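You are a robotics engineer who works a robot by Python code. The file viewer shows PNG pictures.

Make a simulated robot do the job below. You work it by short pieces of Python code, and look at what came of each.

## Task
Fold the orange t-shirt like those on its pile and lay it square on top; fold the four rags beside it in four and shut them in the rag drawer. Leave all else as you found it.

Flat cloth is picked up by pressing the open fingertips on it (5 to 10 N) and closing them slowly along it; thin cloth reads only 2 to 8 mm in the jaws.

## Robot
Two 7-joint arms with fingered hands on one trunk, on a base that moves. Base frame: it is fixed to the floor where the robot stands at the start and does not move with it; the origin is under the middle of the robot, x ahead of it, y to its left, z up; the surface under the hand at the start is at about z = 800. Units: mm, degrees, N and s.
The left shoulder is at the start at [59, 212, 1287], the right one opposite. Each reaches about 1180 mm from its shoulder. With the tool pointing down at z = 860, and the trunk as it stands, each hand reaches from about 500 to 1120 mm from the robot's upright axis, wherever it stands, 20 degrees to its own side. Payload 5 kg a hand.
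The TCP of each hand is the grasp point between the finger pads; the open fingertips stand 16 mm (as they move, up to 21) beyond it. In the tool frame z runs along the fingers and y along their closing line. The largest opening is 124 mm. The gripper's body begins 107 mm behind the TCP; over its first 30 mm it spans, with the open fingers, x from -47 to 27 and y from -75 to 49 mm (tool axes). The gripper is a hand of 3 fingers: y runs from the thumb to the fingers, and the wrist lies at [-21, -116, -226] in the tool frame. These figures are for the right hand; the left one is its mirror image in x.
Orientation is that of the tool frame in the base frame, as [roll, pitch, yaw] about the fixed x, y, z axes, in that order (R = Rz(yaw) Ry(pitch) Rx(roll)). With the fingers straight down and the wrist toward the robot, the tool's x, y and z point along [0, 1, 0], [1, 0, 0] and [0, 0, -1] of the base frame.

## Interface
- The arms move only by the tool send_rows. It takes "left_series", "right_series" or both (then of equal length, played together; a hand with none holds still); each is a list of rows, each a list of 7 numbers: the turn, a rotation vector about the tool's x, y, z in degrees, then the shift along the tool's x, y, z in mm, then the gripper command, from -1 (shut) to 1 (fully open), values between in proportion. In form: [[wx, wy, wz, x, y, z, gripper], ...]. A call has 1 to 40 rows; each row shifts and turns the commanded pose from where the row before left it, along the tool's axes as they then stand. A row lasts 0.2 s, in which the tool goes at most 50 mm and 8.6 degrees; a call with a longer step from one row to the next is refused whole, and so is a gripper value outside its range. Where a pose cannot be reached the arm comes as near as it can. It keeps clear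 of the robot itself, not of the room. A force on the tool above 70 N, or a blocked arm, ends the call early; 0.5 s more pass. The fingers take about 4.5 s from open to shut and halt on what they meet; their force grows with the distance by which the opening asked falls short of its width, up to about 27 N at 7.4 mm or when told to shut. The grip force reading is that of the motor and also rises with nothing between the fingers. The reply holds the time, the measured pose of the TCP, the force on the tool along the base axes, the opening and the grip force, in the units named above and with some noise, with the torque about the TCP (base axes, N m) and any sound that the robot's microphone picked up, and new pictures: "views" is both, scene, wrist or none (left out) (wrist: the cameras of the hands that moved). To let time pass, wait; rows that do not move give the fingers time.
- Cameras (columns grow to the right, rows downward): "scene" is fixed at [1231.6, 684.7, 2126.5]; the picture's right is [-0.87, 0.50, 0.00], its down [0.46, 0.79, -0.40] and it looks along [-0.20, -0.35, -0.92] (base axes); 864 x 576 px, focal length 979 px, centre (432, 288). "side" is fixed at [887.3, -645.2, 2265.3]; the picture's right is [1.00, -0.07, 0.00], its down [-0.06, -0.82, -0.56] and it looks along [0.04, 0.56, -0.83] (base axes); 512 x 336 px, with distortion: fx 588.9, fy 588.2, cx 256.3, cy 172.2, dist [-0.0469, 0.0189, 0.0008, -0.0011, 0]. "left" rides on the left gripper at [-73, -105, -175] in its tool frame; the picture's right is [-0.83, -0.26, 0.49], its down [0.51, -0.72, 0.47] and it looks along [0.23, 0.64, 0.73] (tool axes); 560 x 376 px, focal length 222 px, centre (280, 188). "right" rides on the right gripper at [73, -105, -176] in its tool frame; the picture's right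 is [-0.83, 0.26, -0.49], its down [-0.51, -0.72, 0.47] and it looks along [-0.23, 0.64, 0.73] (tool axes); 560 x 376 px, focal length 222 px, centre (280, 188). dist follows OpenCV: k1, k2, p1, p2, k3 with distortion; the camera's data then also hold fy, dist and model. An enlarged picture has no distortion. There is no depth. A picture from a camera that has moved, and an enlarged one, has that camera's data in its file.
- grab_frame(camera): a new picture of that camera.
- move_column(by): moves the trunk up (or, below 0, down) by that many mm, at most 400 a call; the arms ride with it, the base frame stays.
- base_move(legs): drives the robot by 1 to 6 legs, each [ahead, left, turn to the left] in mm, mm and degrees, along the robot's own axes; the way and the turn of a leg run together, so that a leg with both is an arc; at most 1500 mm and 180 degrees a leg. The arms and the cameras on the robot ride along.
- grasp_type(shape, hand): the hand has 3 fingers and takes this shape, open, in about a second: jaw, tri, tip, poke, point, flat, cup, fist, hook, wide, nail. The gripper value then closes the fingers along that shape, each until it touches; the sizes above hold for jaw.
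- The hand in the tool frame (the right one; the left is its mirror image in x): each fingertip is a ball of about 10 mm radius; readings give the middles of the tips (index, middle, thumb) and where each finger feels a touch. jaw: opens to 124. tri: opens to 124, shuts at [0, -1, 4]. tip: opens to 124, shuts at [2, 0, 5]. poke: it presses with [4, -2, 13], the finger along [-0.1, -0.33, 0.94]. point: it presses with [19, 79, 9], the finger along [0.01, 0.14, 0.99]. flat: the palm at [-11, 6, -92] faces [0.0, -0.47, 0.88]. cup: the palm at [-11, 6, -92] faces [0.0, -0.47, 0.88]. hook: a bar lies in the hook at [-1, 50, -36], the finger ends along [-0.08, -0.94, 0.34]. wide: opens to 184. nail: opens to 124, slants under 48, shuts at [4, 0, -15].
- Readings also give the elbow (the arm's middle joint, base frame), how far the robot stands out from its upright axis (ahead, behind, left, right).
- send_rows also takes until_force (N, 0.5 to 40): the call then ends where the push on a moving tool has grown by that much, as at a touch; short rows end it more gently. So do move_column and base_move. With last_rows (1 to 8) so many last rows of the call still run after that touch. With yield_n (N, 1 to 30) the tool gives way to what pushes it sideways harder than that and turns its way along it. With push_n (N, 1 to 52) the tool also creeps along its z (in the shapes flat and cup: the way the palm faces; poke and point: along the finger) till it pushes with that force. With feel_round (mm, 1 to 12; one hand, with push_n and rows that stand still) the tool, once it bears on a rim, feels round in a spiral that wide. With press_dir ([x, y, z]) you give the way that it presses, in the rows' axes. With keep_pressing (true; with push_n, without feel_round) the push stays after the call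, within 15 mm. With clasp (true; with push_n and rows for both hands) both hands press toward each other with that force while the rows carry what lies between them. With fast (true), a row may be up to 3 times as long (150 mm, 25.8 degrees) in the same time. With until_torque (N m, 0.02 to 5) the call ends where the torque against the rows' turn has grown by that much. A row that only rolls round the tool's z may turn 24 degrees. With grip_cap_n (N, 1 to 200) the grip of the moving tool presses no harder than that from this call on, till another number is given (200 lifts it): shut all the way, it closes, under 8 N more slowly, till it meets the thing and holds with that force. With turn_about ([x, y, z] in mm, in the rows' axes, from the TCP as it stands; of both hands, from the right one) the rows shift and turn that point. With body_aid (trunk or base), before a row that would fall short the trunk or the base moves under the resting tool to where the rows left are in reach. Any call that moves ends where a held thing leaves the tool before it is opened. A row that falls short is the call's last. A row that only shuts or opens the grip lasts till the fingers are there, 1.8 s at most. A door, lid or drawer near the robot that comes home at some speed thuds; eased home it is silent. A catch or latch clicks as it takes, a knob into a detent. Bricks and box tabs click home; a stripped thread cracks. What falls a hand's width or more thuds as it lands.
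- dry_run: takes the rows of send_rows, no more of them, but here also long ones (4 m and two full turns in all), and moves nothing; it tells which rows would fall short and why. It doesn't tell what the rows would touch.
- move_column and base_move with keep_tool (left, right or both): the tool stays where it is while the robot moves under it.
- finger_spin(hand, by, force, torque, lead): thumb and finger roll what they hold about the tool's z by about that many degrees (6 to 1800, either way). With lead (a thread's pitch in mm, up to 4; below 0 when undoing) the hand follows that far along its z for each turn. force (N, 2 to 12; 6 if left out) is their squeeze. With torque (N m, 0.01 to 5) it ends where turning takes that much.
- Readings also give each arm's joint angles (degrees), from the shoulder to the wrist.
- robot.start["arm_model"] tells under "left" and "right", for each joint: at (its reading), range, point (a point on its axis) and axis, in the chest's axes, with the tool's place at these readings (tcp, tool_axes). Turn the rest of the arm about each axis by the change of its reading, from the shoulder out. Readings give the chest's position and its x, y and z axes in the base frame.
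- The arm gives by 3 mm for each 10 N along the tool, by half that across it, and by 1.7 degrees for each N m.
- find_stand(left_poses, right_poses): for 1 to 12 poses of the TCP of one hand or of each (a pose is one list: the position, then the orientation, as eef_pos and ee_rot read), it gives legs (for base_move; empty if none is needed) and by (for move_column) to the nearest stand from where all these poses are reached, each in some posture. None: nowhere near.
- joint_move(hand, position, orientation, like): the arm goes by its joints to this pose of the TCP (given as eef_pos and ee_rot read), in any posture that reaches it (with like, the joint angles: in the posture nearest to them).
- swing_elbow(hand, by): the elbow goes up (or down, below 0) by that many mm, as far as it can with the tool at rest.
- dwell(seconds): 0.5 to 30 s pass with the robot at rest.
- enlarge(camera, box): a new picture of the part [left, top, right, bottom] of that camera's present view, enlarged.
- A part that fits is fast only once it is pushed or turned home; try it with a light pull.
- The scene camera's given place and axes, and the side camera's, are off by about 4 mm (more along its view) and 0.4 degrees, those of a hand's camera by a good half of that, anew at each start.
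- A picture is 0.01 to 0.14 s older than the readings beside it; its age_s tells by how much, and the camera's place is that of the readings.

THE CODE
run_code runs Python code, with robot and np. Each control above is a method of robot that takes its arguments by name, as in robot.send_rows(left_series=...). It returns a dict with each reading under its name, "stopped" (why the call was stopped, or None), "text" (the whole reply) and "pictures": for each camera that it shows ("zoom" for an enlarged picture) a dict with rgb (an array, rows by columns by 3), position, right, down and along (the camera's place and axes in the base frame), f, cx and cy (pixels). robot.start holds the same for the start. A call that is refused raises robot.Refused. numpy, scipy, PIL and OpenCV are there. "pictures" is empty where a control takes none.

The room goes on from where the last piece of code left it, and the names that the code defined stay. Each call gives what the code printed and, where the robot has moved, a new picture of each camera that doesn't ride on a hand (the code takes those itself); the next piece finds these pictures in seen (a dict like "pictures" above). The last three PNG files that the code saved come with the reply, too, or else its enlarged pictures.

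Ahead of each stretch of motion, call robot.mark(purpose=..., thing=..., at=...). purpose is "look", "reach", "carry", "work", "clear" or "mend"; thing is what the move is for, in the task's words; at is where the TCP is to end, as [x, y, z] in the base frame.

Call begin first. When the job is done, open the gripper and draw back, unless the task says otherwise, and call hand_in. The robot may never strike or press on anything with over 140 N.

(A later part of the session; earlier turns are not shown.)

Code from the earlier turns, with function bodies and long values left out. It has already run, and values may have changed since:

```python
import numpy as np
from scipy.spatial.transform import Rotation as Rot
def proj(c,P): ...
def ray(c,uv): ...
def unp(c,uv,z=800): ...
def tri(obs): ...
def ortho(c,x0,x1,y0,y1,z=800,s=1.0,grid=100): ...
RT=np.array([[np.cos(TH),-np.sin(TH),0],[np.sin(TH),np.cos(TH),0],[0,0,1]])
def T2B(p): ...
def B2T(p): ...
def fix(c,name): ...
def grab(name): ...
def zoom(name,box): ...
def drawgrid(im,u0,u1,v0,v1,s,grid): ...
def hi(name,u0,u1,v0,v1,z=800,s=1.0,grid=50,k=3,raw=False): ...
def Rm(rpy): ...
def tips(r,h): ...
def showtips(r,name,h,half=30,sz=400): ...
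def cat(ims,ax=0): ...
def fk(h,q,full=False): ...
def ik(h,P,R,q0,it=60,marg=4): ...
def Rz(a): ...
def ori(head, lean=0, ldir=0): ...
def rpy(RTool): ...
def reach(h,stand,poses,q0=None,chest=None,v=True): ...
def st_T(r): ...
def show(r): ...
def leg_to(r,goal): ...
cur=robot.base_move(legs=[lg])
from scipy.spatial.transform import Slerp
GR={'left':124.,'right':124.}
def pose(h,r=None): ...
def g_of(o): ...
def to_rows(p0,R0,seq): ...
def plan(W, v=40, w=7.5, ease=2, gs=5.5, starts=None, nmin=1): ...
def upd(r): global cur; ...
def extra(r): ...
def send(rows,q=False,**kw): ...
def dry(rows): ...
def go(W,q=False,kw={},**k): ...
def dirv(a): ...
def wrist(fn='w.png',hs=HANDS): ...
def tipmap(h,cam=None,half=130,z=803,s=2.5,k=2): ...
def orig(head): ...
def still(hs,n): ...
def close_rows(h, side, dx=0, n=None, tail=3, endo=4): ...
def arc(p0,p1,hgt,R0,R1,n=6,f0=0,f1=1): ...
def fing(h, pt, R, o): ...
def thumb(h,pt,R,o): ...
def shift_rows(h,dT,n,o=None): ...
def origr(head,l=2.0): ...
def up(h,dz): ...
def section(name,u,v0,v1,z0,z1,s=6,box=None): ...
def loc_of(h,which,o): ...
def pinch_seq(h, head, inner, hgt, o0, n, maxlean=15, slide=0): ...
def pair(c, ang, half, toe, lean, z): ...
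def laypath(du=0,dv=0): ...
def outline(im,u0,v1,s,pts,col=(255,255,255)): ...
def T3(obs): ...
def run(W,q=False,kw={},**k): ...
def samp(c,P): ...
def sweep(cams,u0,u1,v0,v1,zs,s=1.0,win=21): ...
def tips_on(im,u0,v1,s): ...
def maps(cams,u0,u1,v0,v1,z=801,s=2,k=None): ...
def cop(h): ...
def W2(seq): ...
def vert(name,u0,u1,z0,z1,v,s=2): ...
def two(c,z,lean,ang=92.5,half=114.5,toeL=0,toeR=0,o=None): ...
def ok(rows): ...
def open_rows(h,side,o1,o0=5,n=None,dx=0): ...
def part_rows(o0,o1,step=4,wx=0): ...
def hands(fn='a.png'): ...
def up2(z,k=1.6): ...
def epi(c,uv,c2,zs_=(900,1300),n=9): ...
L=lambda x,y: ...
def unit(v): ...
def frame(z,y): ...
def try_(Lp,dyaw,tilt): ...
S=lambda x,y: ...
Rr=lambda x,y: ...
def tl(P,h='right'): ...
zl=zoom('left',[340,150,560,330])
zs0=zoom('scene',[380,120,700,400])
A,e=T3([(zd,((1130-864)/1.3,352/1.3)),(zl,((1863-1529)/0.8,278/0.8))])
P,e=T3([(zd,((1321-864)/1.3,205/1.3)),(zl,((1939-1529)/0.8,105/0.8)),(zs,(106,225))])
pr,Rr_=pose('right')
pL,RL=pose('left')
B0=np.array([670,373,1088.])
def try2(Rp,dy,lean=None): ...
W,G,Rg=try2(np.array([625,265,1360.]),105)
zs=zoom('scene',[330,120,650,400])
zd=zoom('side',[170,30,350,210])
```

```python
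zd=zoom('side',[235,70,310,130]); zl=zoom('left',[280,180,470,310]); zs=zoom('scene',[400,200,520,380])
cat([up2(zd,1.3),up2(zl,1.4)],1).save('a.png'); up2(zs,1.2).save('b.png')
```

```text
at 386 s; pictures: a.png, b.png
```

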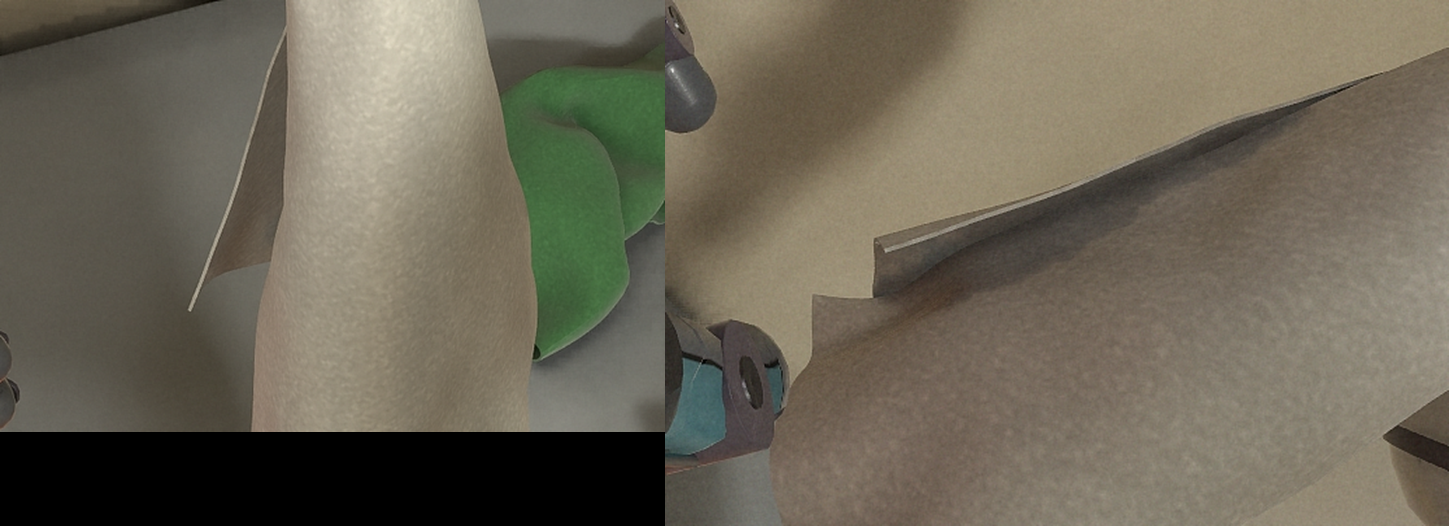

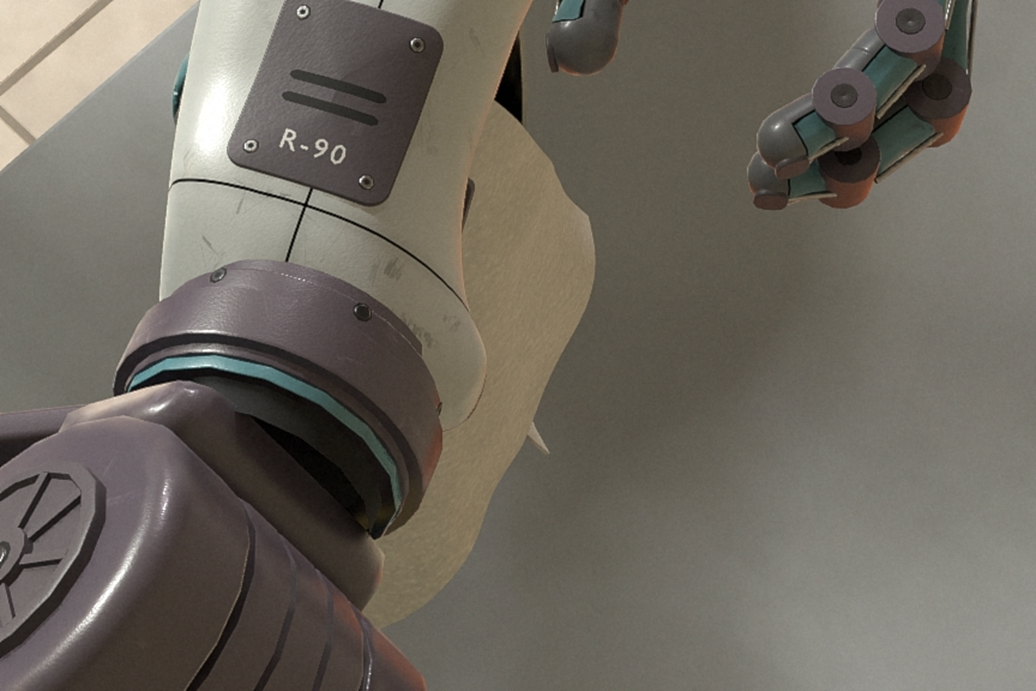

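```python
D_=lambda x,y:(zd,(x/1.3,y/1.3)); L=lambda x,y:(zl,((x-665)/1.4,y/1.4)); S=lambda x,y:(zs,(x/1.2,y/1.2))
for nm,o in[('B',[D_(190,310),L(885,250)]),('B3',[D_(190,310),L(885,250),S(588,216)]),('Bs',[L(885,250),S(588,216)]),('e2',[D_(213,277),L(875,238)]),('D',[L(813,296),S(549,454)])]:
    P,e=T3(o); print(nm,P,e,tl(P,'left'))
def match(c,uv,c2,curve,zr=(1000,1350)):
    # point on ray of c that falls nearest to a polyline in c2
    cv=np.array(curve,float); t=np.linspace(0,1,200); pts=np.concatenate([a+(b-a)*t[:,None] for a,b in zip(cv[:-1],cv[1:])]); best=None
    d=ray(c,uv)
    for s in np.arange(60,2200,1.0):
        P=c['position']+d*s
        if not zr[0]<P[2]<zr[1]: continue
        q=proj(c2,P); e=np.min(np.linalg.norm(pts-q,axis=1))
        if np.isfinite(e) and(best is None or e<best[0]): best=(e,P)
    return B2T(best[1]).round(1),round(float(best[0]),1)
edgeL=[L(885,250)[1],L(1060,190)[1],L(1220,125)[1],L(1380,72)[1]]
for x,y in[(212,255),(235,185),(255,115),(285,35)]:
    P,e=match(zd,D_(x,y)[1],zl,edgeL); print('edge',P,e,tl(P,'left'))
edgeS=[S(588,216)[1],S(595,265)[1],S(580,320)[1],S(535,410)[1],S(490,510)[1],S(460,570)[1]]
for x,y in[(213,277),(240,268),(270,263)]:
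    P,e=match(zd,D_(x,y)[1],zs,edgeS); print('bottom',P,e,tl(P,'left'))
```

```text
B [ 572.5  275.5 1141.8] [1.6 1.6] [-32.3  -5.9  68.9]
B3 [ 574.3  280.  1139.2] [3.3 2.8 3.3] [-29.7  -2.1  71.8]
Bs [ 575.7  282.3 1141.4] [2.1 2.1] [-31.9  -0.2  73.7]
e2 [ 585.9  290.9 1137.5] [2. 2.] [-28.    5.5  85.8]
D [ 624.4  316.1 1101.5] [1.6 1.6] [  7.9  19.7 129.6]
edge [ 584.7  284.1 1154.9] 0.2 [-45.4  -0.7  82.8]
edge [ 593.2  284.7 1187.1] 0.3 [-77.6  -2.1  91.1]
edge [ 600.9  286.8 1216.9] 0.3 [-107.5   -1.9   99. ]
edge [ 613.2  292.5 1245.1] 0.2 [-135.7    0.6  112.2]
bottom [ 590.   298.2 1125.6] 0.1 [-16.1  11.4  91.7]
bottom [ 601.7  302.9 1120.9] 0.7 [-11.4  12.9 104.2]
bottom [ 614.2  306.1 1115.3] 0.2 [ -5.8  12.7 117.1]
at 386 s; pictures: none, as the robot has not moved
```

```python
pL,RL=pose('left'); G=pL+RL@np.array([-43,7,101.])
robot.mark(purpose='reach',thing='white rag',at=list(T2B(G).round()))
r=run({'left':[(pL+RL@np.array([-40,5,48.]),None,32),(G,None,28)]},v=14,ease=2)
zd=zoom('side',[225,70,315,140]); zl=zoom('left',[230,150,450,310])
cat([up2(zd,1.5),up2(zl,1.5)],1).save('a.png')
```

```text
>> ["left joints allow a turn about the tool's z of: [360.0, -160.0]"]
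t=388.5 stopped: None stand [ 674.7 -426.3   89.9] chest z 1291.9
  left [ 600.2  295.8 1152.9] head 105 z [ 0.97  0.26 -0.  ] F [3.8 1.9 0.9] open 26.0 gf 0.1 q [61, 56, -48, 121, 9, -18, 145] el [  81. -162. 1069.]
  right [ 624.7  264.5 1360.6] head -155 z [-0.58 -0.28 -0.76] F [ 0.3 -1.  -0.4] open 0.0 gf 26.9 q [94, 13, -27, 76, 121, -95, -44] el [ 978.   91. 1162.]
at 389 s; pictures: scene, side, a.png
```

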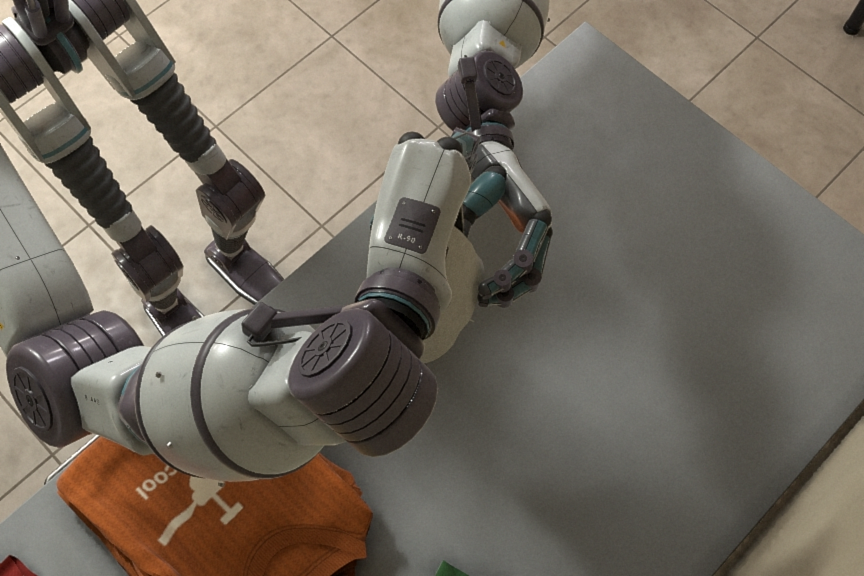

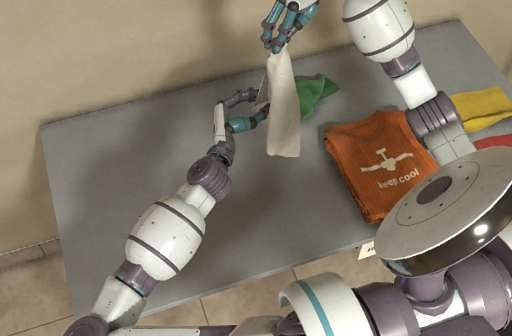

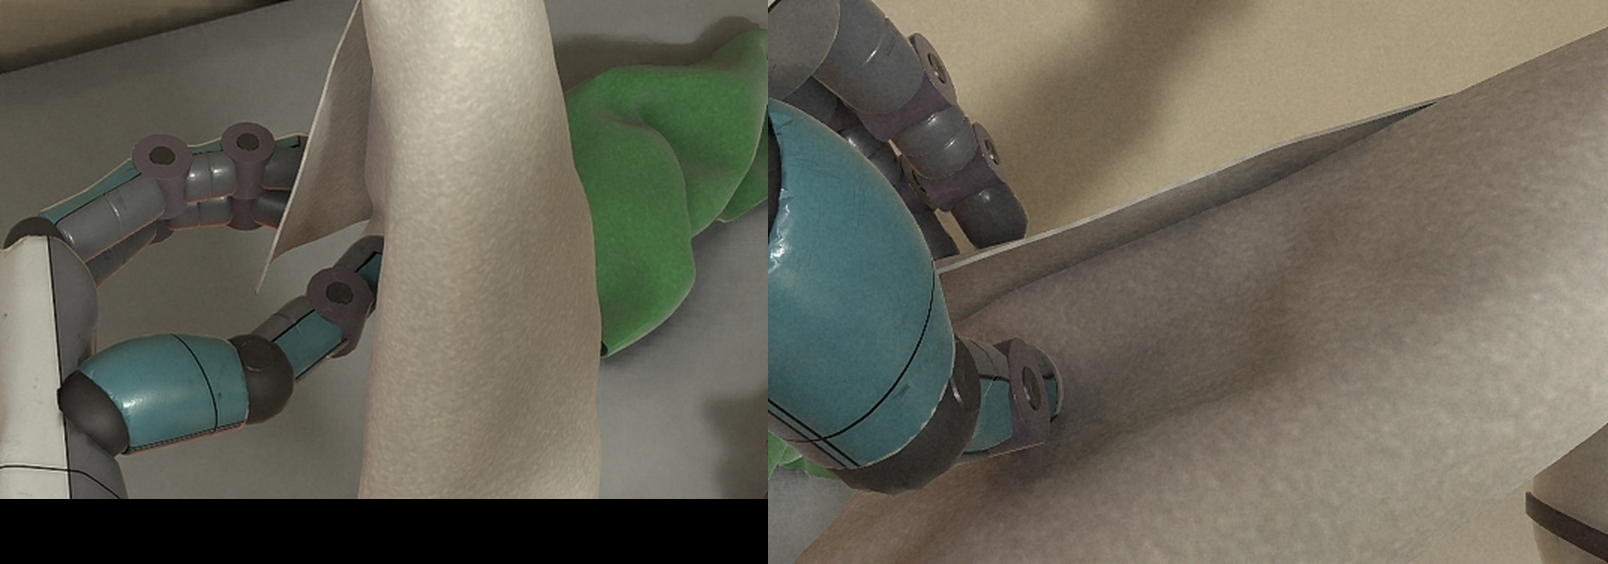

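```python
def on_tool_plane(c,uv,h,y=0):
    p,R=pose(h); o=R.T@(B2T(c['position'])-p); d=R.T@(RT.T@ray(c,uv)); return (o+d*(y-o[1])/d[1]).round(0)
for y in(-8,0,8): print([on_tool_plane(zd,(a/1.5,b/1.5),'left',y).tolist() for a,b in[(258,293),(275,260),(305,150),(365,220)]])
P,e=match(zd,(258/1.5,293/1.5),zl,[((800-768)/1.5,313/1.5),((1100-768)/1.5,218/1.5)]); print(P,e,tl(P,'left'))
P,e=match(zd,(300/1.5,165/1.5),zl,[((800-768)/1.5,313/1.5),((1100-768)/1.5,218/1.5),((1300-768)/1.5,140/1.5)]); print(P,e,tl(P,'left'))
```

```text
[[12.0, -8.0, -29.0], [-1.0, -8.0, -21.0], [-50.0, -8.0, -9.0], [3.0, -8.0, 17.0]]
[[24.0, 0.0, -23.0], [11.0, 0.0, -16.0], [-39.0, 0.0, -4.0], [14.0, 0.0, 23.0]]
[[35.0, 8.0, -18.0], [22.0, 8.0, -11.0], [-28.0, 8.0, 2.0], [25.0, 8.0, 28.0]]
[ 579.9  296.3 1121.3] 0.5 [ 31.7   5.7 -19.4]
[ 592.9  288.9 1191.9] 0.2 [-39.   -4.8  -9. ]
at 389 s; pictures: none, as the robot has not moved
```

```python
r=send({'left':[[0,0,0,-2,-2,1,g_of(16)]]+[[0,0,0,0,0,0,g_of(o)] for o in(4,0,0,0)]}); GR['left']=0
print(cur['left_fingertips'])
zd=zoom('side',[225,70,315,140]); zl=zoom('left',[230,150,450,310])
cat([up2(zd,1.5),up2(zl,1.5)],1).save('a.png')
```

```text
>> ['left_mean force: [3.31, 3.05, 1.2]', 'right_mean force: [0.51, -0.82, -0.39]', "left joints allow a turn about the tool's z of: [360.0, -160.0]"]
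t=390.3 stopped: None stand [ 674.7 -426.3   89.9] chest z 1291.9
  left [ 602.3  294.3 1154.5] head 105 z [ 0.97  0.26 -0.  ] F [4.1 2.1 1.4] open 0.4 gf 26.9 q [61, 56, -48, 122, 9, -19, 145] el [  82. -161. 1069.]
  right [ 624.9  264.6 1360.6] head -155 z [-0.58 -0.28 -0.76] F [ 0.3 -0.9 -0.3] open 0.0 gf 26.9 q [94, 13, -27, 76, 121, -95, -44] el [ 978.   91. 1162.]
[[-11.6, 8.1, 5.6], [14.9, 7.2, 3.5], [0.3, -5.2, 0.5]]
at 390 s; pictures: scene, side, a.png
```

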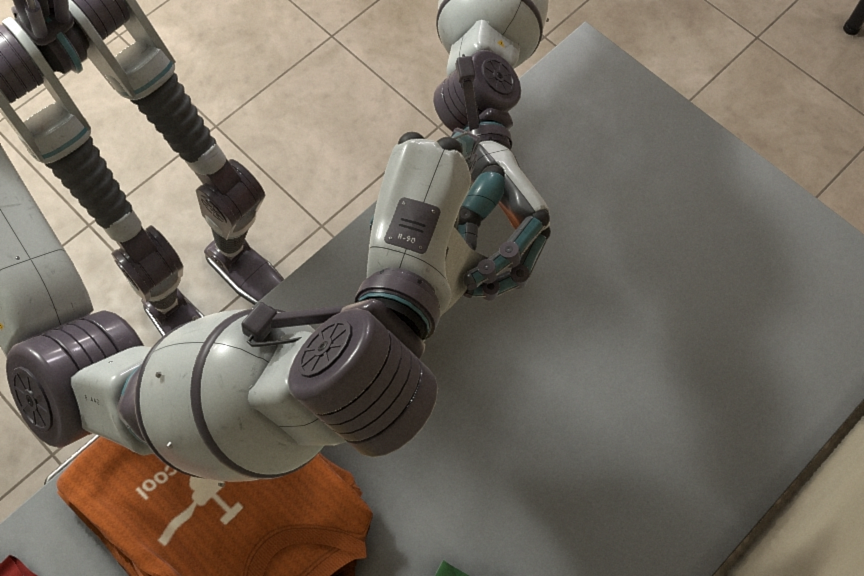

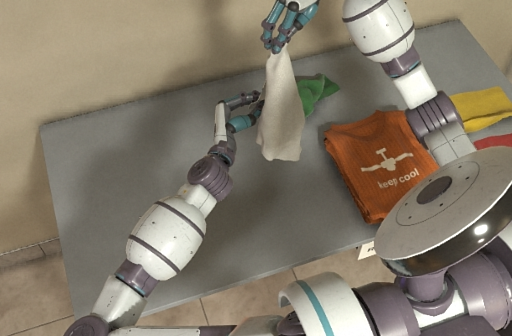

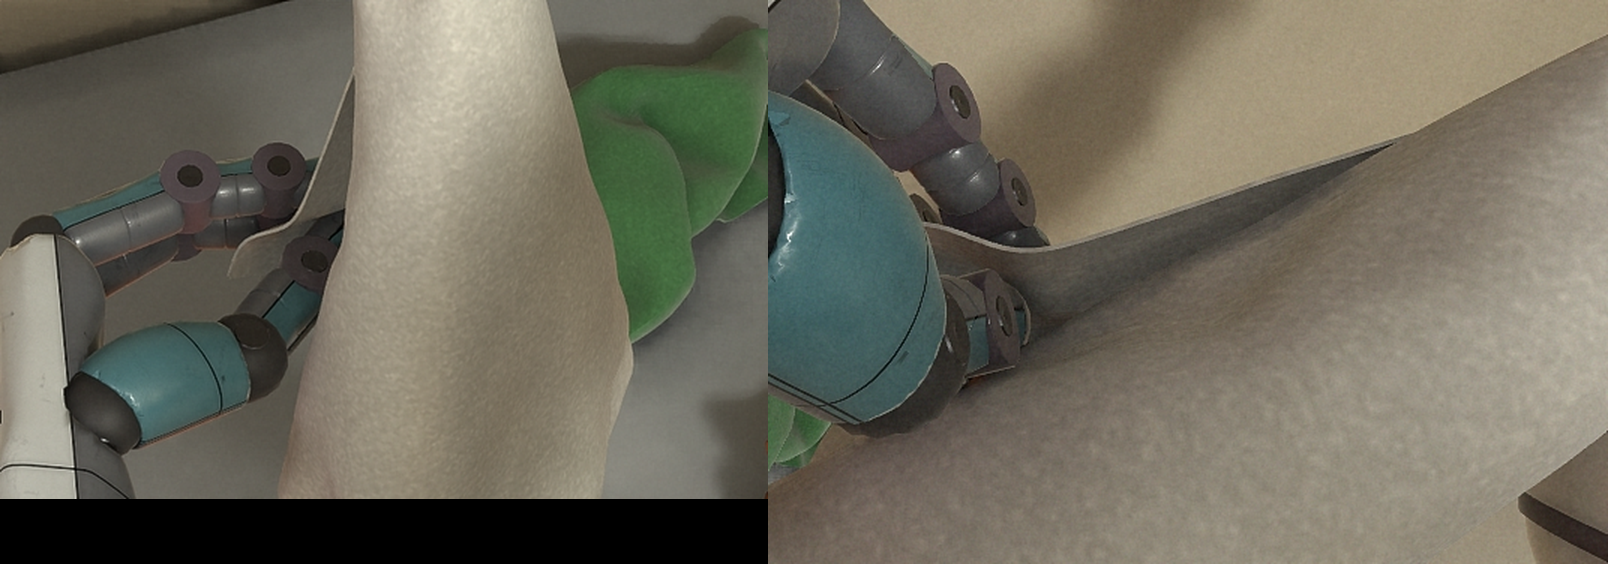

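```python
pL,RL=pose('left'); pr,Rr_=pose('right'); RLt=origr(88,20); RRt=origr(95,20)
sL=Slerp([0,1],Rot.from_matrix([RL,RLt]))
W={'left':[((560,285,1170),sL(0.3).as_matrix(),None),((528,245,1165),sL(0.7).as_matrix(),None),((520,195,1125),RLt,None)],
   'right':[((670,255,1345),origr(168,36),None),((728,230,1260),origr(125,28),None),((754,195,1125),RRt,None)]}
robot.mark(purpose='work',thing='white rag',at=list(T2B(np.array([754,195,1125.])).round()))
r=run(W,v=28,w=6.5,ease=3)
hands('b.png'); zs=zoom('scene',[280,100,640,400]); zd=zoom('side',[190,70,370,250]); cat([up2(zs,1.1),up2(zd,1.7)],1).save('a.png')
```

```text
>> ["left joints allow a turn about the tool's z of: [250.0, -80.0]", "right joints allow a turn about the tool's z of: [20.0, -260.0]"]
t=395.1 stopped: None stand [ 674.7 -426.3   89.9] chest z 1292.0
  left [ 519.6  194.3 1124.6] head 88 z [ 0.01  0.34 -0.94] F [2.  0.6 0.8] open 0.0 gf 27.0 q [112, 61, -87, 141, 36, -82, 82] el [  62.  -97. 1282.]
  right [ 753.5  195.7 1123.9] head 95 z [-0.03  0.34 -0.94] F [-1.2 -0.7 -0.1] open 0.0 gf 27.4 q [75, 39, -46, 140, 24, -101, 58] el [1164.  -43. 1064.]
at 396 s; pictures: scene, side, b.png, a.png
```

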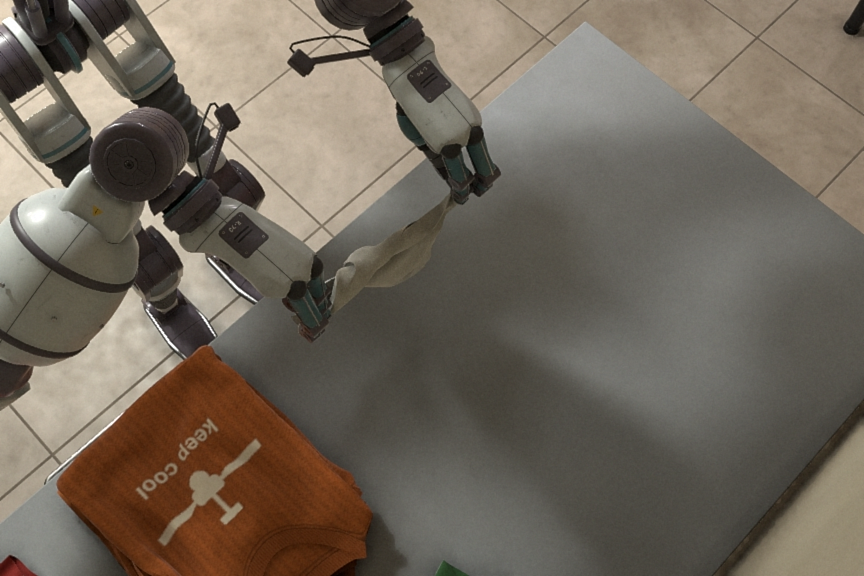

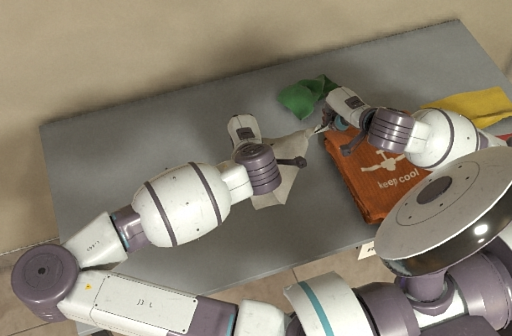

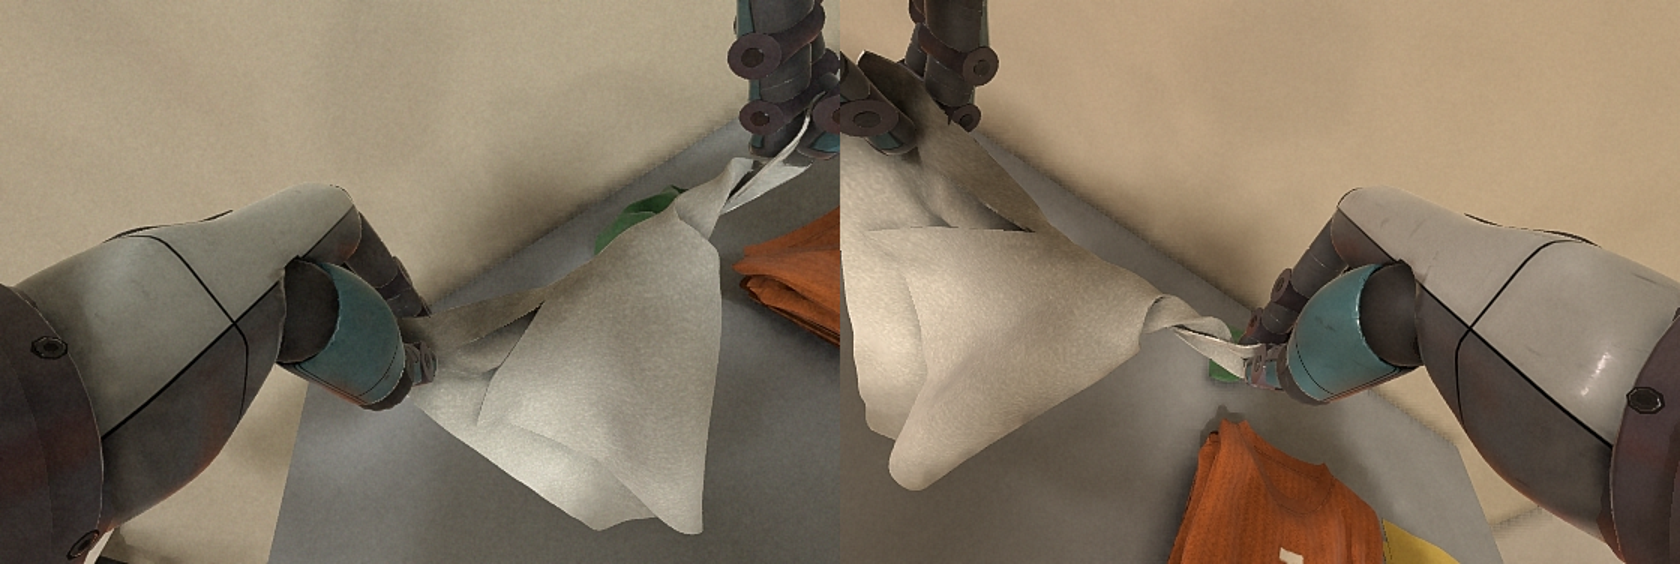

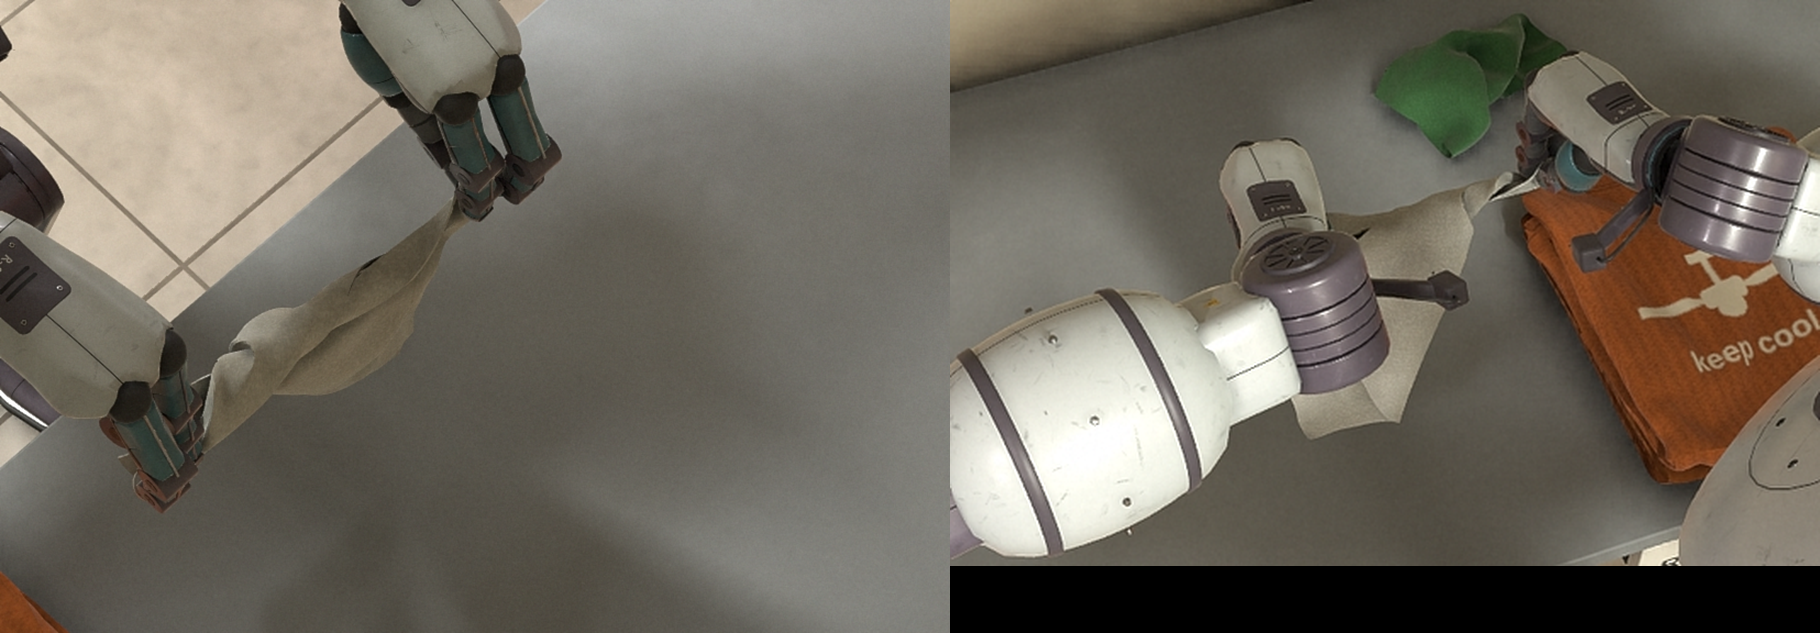

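```python
robot.mark(purpose='mend',thing='white rag',at=list(T2B(np.array([560,270,1310.])).round()))
pL,RL=pose('left'); pr,Rr_=pose('right')
W={'left':[(pL+[6,3,12],None,None),((535,225,1215),ori(80,6,30),None),((560,270,1310),ori(70,22,35),None)],
   'right':[(pr+[-4,0,12],None,24),((800,190,1165),origr(110,28),44),((840,200,1150),origr(125,40),50)]}
r=run(W,v=25,w=6,ease=3)
hands('b.png'); zs=zoom('scene',[330,100,690,400]); zd=zoom('side',[160,30,340,210]); cat([up2(zs,1.1),up2(zd,1.7)],1).save('a.png')
```

```text
>> ["left joints allow a turn about the tool's z of: [120.0, -120.0]", "right joints allow a turn about the tool's z of: [30.0, -20.0]"]
t=399.5 stopped: None stand [ 674.8 -426.3   89.9] chest z 1292.1
  left [ 559.8  269.2 1310.8] head 72 z [-0.31 -0.21 -0.93] F [-0.6  0.1 -1.9] open 0.0 gf 27.6 q [132, 36, -81, 99, 86, -101, 37] el [ 206.   21. 1421.]
  right [ 840.5  200.2 1150.3] head 125 z [-0.37  0.53 -0.76] F [ 0.  -0.6 -0.3] open 48.4 gf 0.0 q [51, 69, -27, 138, 42, -35, 38] el [1326. -249. 1137.]
at 400 s; pictures: scene, side, b.png, a.png
```

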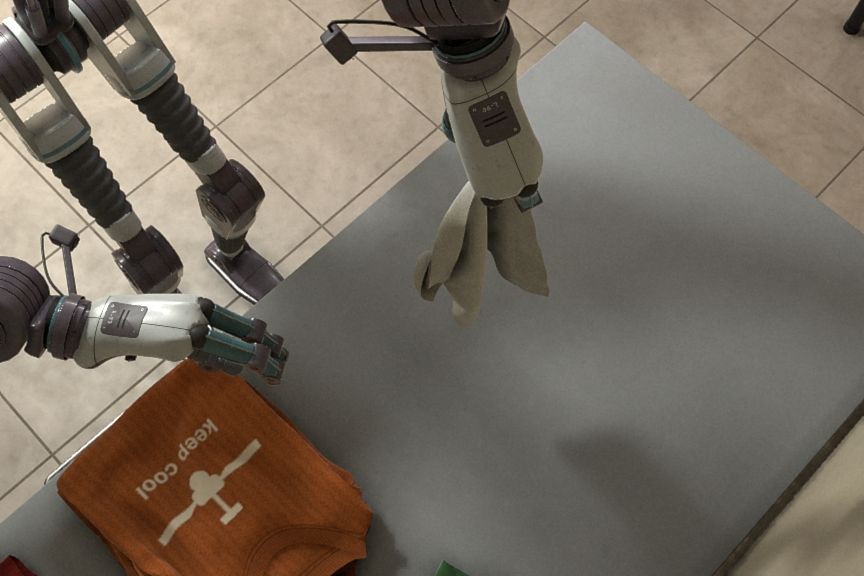

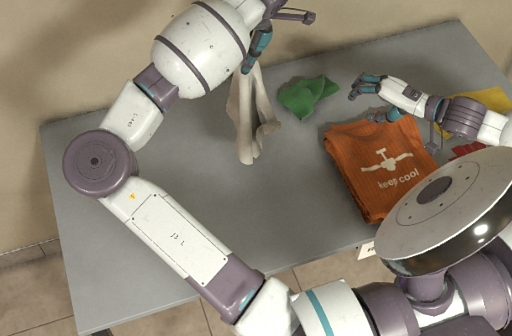

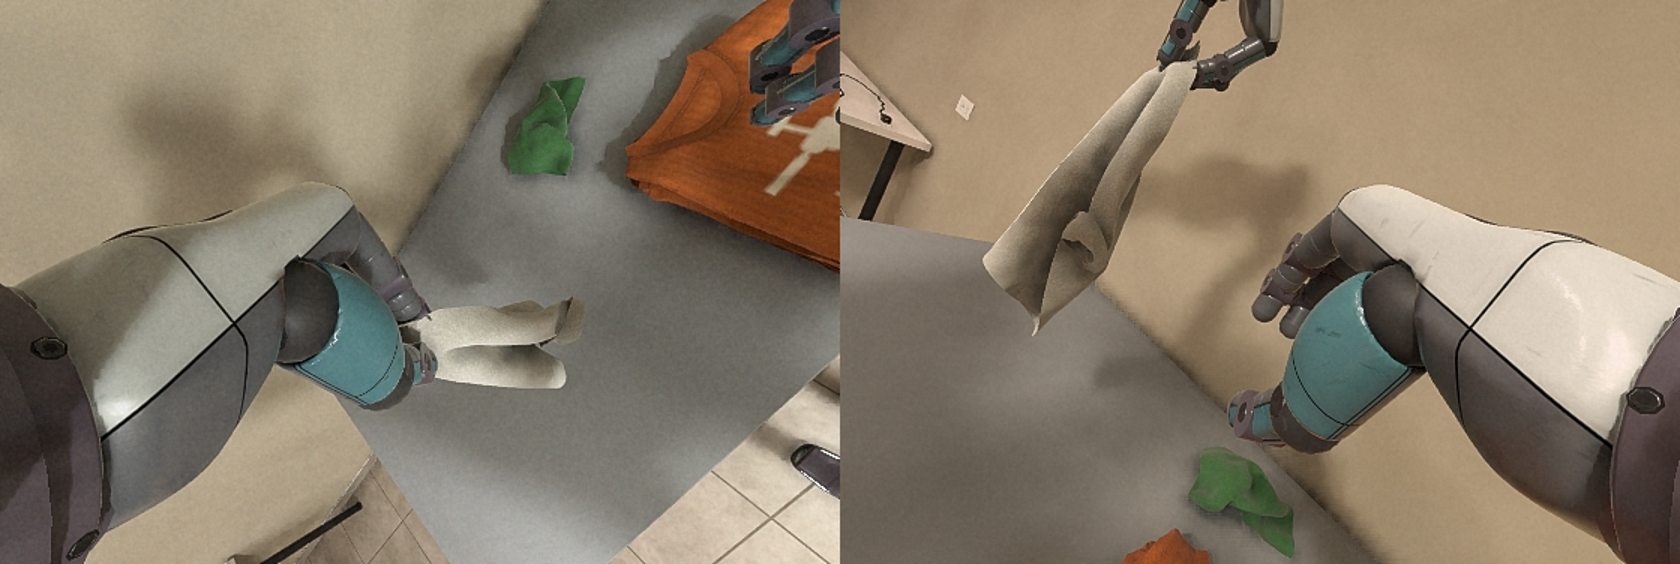

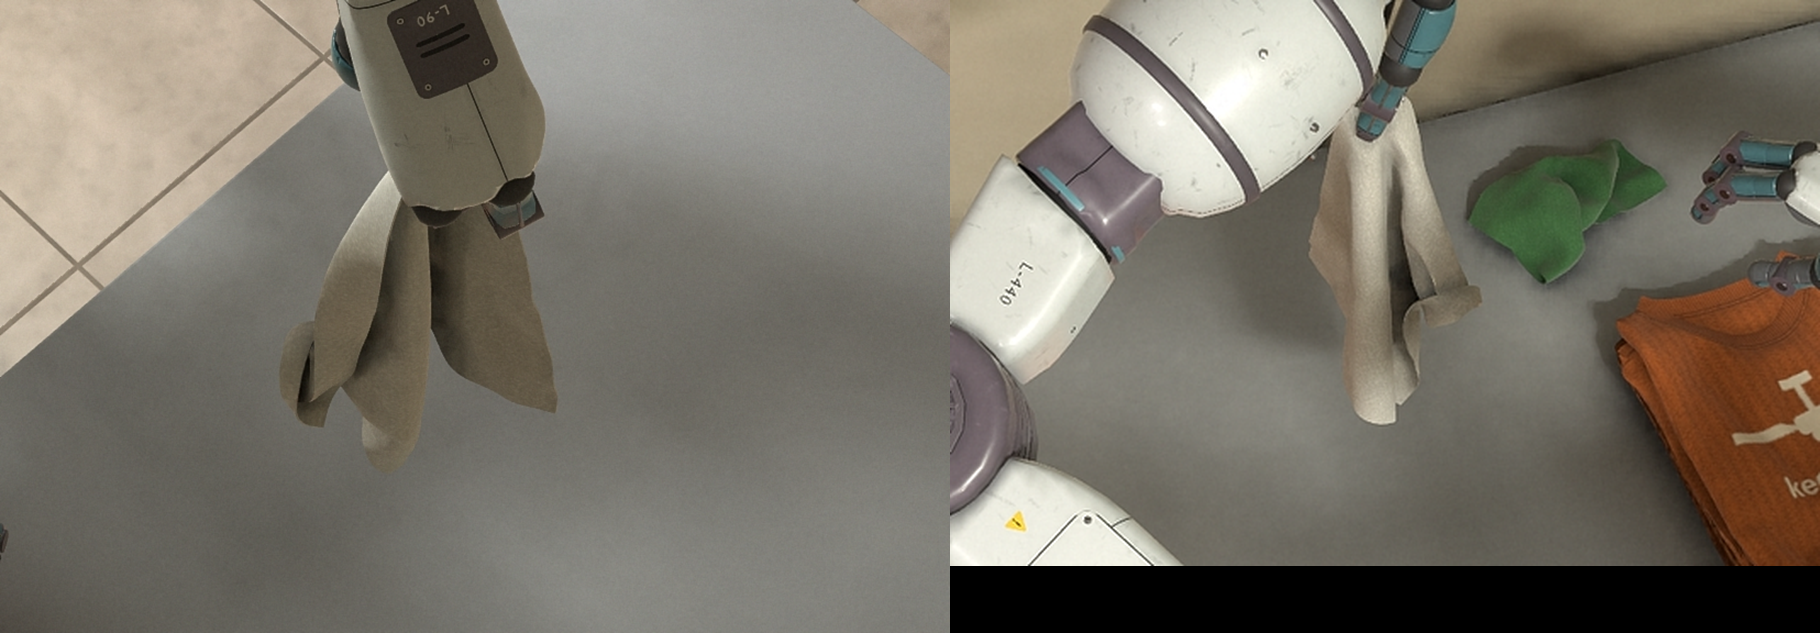

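```python
zs=zoom('scene',[400,215,565,335]); zd=zoom('side',[235,105,295,170]); zr=zoom('right',[85,110,225,230]); zl=zoom('left',[300,170,420,280])
cat([up2(zs,1.1),up2(zd,1.8)],1).save('a.png'); cat([up2(zr,1.6),up2(zl,1.6)],1).save('b.png')
```

```text
at 403 s; pictures: a.png, b.png
```

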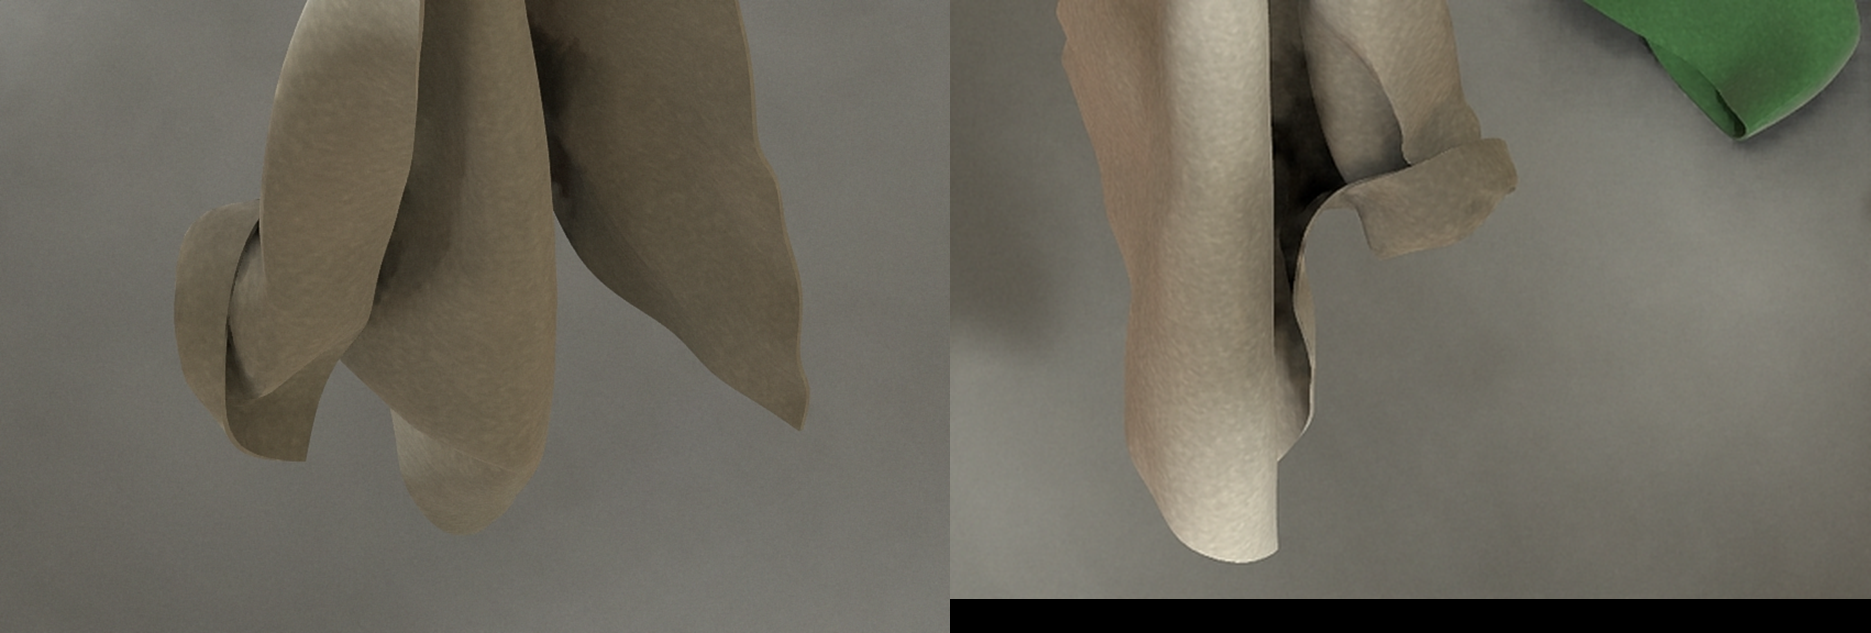

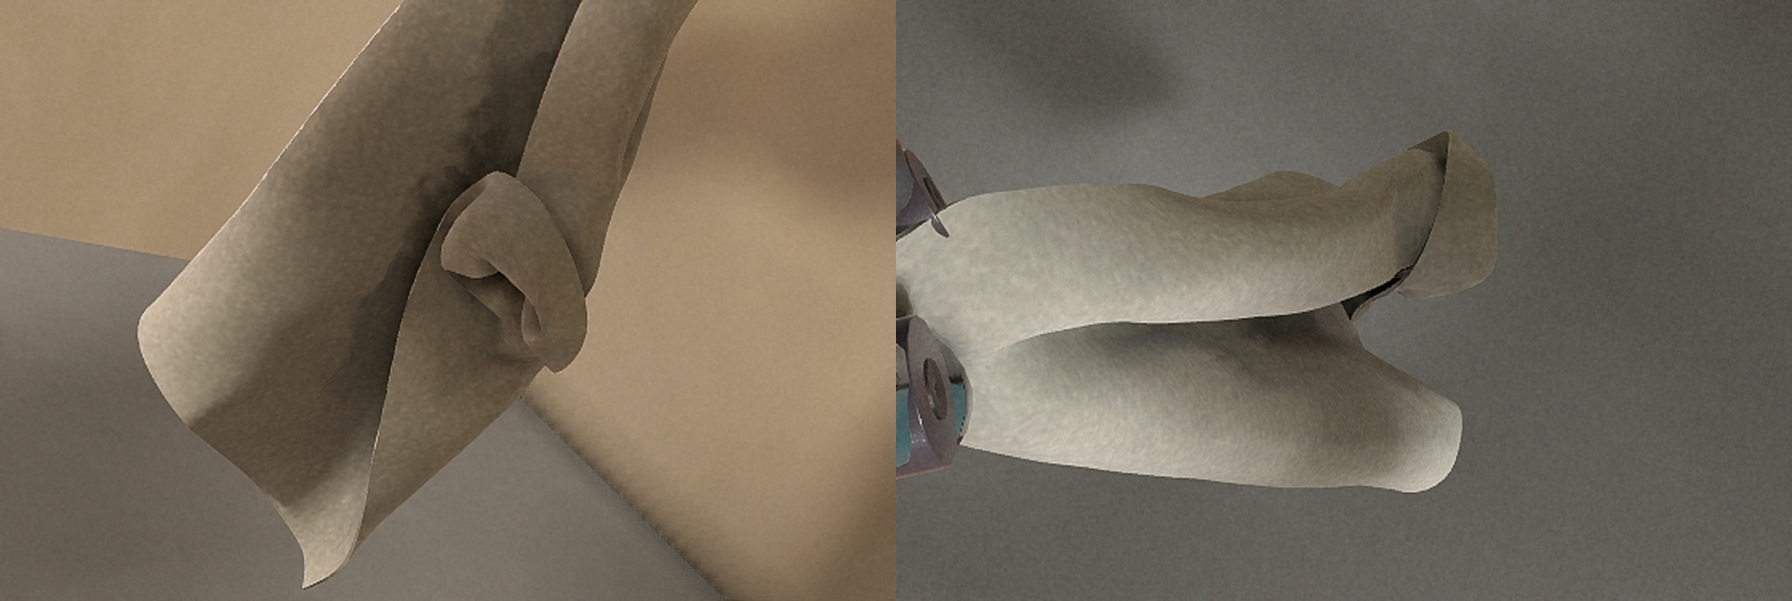

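```python
S=lambda x,y:(zs,(x/1.1,y/1.1)); D_=lambda x,y:(zd,((x-950)/1.8,y/1.8))
A,e=T3([S(800,431),D_(1061,57)]); pL,RL=pose('left'); print(A,e,np.linalg.norm(A-pL))
edgeD=[D_(1061,57)[1],D_(1095,150)[1],D_(1133,290)[1],D_(1126,440)[1]]
for x,y in[(720,378),(660,320),(590,270)]: print('AD',match(zs,S(x,y)[1],zd,edgeD,(900,1300)))
zd2=zoom('side',[215,60,290,130]); up2(zd2,1.6).save('a.png')
for x,y in[(805,385),(778,185),(742,0)]:
    print([(B2T(unp(zs,S(x,y)[1],z)).round().tolist(),int(np.linalg.norm(B2T(unp(zs,S(x,y)[1],z))-A)),int(np.linalg.norm(B2T(unp(zs,S(x,y)[1],z))-pL))) for z in(1070,1100,1130,1160,1190)])
```

```text
[ 530.9  355.2 1073.3] [1.7 1.7] 254.22667779531443
AD (array([ 530.9,  330.4, 1061.3]), 0.1)
AD (array([ 529. ,  310.6, 1059.1]), 0.1)
AD (array([ 527.9,  288.6, 1050.9]), 0.1)
[([522.0, 347.0, 1070.0], 12, 255), ([534.0, 354.0, 1100.0], 26, 228), ([546.0, 360.0, 1130.0], 58, 202), ([558.0, 367.0, 1160.0], 91, 179), ([570.0, 373.0, 1190.0], 124, 159)]
[([490.0, 309.0, 1070.0], 61, 253), ([503.0, 317.0, 1100.0], 54, 223), ([515.0, 325.0, 1130.0], 66, 194), ([528.0, 332.0, 1160.0], 89, 166), ([541.0, 340.0, 1190.0], 118, 141)]
[([461.0, 272.0, 1070.0], 109, 260), ([474.0, 280.0, 1100.0], 97, 227), ([488.0, 289.0, 1130.0], 97, 195), ([502.0, 298.0, 1160.0], 108, 164), ([515.0, 306.0, 1190.0], 127, 133)]
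at 403 s; pictures: a.png
```

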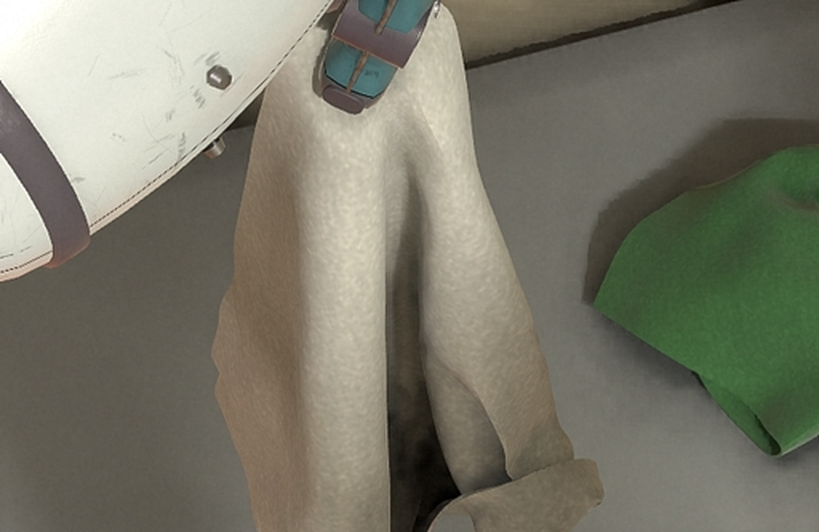

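```python
pr,Rr_=pose('right')
def try3(Lp,dy,tilt=18,back=95):
    Q=Rz(dy); An=np.array(Lp)+Q@(A-pL); z=Q@np.array([0,-np.cos(np.radians(tilt)),-np.sin(np.radians(tilt))]); y=Q@np.array([-1,0,0.])
    Rg=frame(z,y); G=An+24*z+22*Rg[:,0]
    Rm_=Slerp([0,1],Rot.from_matrix([Rr_,Rg]))(0.5).as_matrix()
    W={'left':[((pL+Lp)/2,Rz(dy/2)@RL,None),(Lp,Q@RL,None)],'right':[((pr+G-back*z)/2,Rm_,None),(G-back*z,Rg,46)]}
    W_={'left':W['left']+[(Lp,None,None),((485,450,1120),origr(10,35),None)],'right':W['right']+[(G,Rg,None),((735,450,1120),origr(90,-10),None)]}
    print(Lp,dy,'G',G.round(),'rwrist',(G+Rg@[-21,-116,-226]).round(),ok(plan(W_,v=48,w=8.4,ease=1))[1][:170]); return W,G,Rg
for Lp,dy in[((520,300,1310),-100),((520,300,1310),-85),((540,340,1300),-95),((500,250,1310),-110)]: try3(np.array(Lp,float),dy)
```

```text
[ 520.  300. 1310.] -100 G [ 581.  319. 1086.] rwrist [ 778.  166. 1136.] every row is in reach
[ 520.  300. 1310.] -85 G [ 574.  334. 1086.] rwrist [ 804.  237. 1136.] every row is in reach
[ 540.  340. 1300.] -95 G [ 599.  364. 1076.] rwrist [ 809.  229. 1126.] every row is in reach
[ 500.  250. 1310.] -110 G [ 563.  258. 1086.] rwrist [ 731.   73. 1136.] every row is in reach
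at 403 s; pictures: scene, side
```

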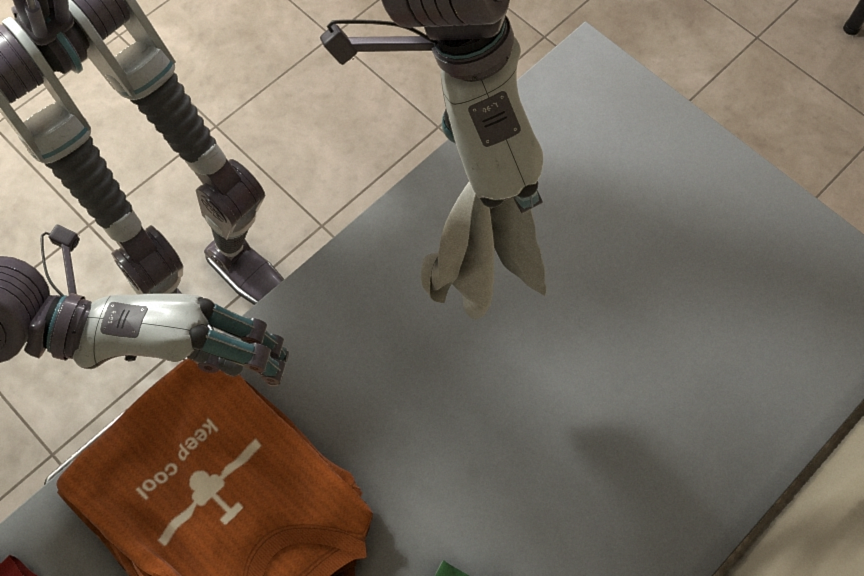

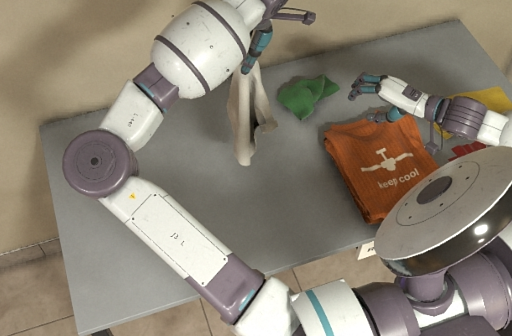

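```python
W,G,Rg=try3(np.array([535,330,1305.]),-97)
robot.mark(purpose='reach',thing='white rag',at=list(T2B(G).round()))
r=run(W,v=35,w=6,ease=3)
```

```text
[ 535.  330. 1305.] -97 G [ 594.  352. 1081.] rwrist [ 800.  210. 1131.] every row is in reach
  >> ["left joints allow a turn about the tool's z of: [110.0, -230.0]", "right joints allow a turn about the tool's z of: [120.0, -20.0]"]
t=407.9 stopped: None stand [ 674.7 -426.3   89.9] chest z 1292.9
  left [ 535.6  330.3 1304.8] head -25 z [-0.17  0.33 -0.93] F [ 0.2  0.  -0.1] open 0.0 gf 26.8 q [122, 36, -70, 84, 108, -97, -68] el [ 206.   37. 1359.]
  right [ 683.9  340.3 1109.3] head 83 z [-0.94  0.12 -0.31] F [ 0.5 -1.1 -0.6] open 46.4 gf 0.2 q [56, 32, -28, 112, 54, -45, 75] el [1128. -115.  955.]
at 408 s; pictures: scene, side
```

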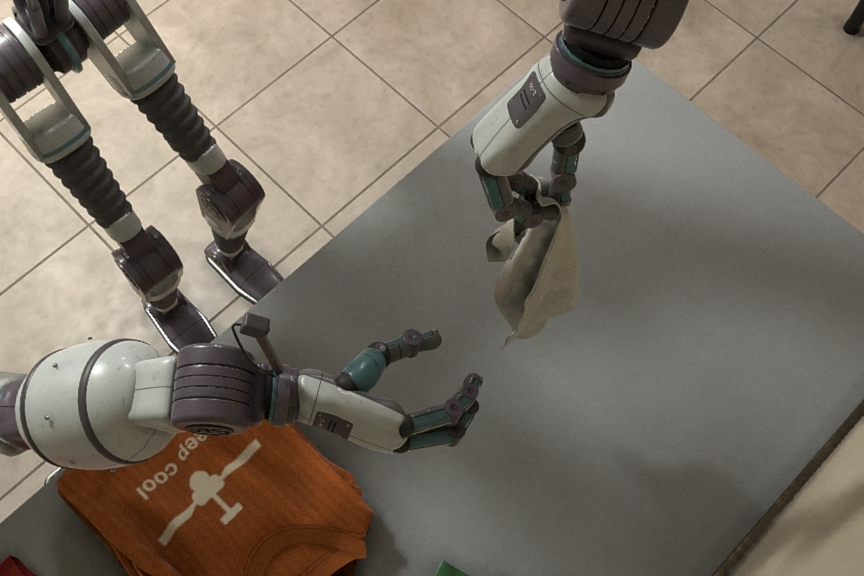

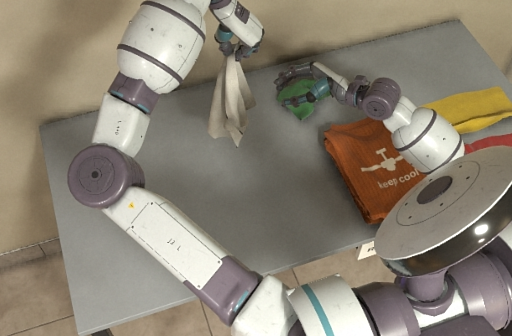

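```python
hands('b.png'); zs=zoom('scene',[420,230,600,380]); zd=zoom('side',[225,70,315,150]); zr=zoom('right',[120,170,330,310]); cat([up2(zs,0.9),up2(zd,1.3),up2(zr,1.15)],1).save('a.png'); print(zs['rgb'].shape,zd['rgb'].shape,zr['rgb'].shape)
```

```text
(576, 864, 3) (333, 512, 3) (376, 560, 3)
at 408 s; pictures: b.png
```

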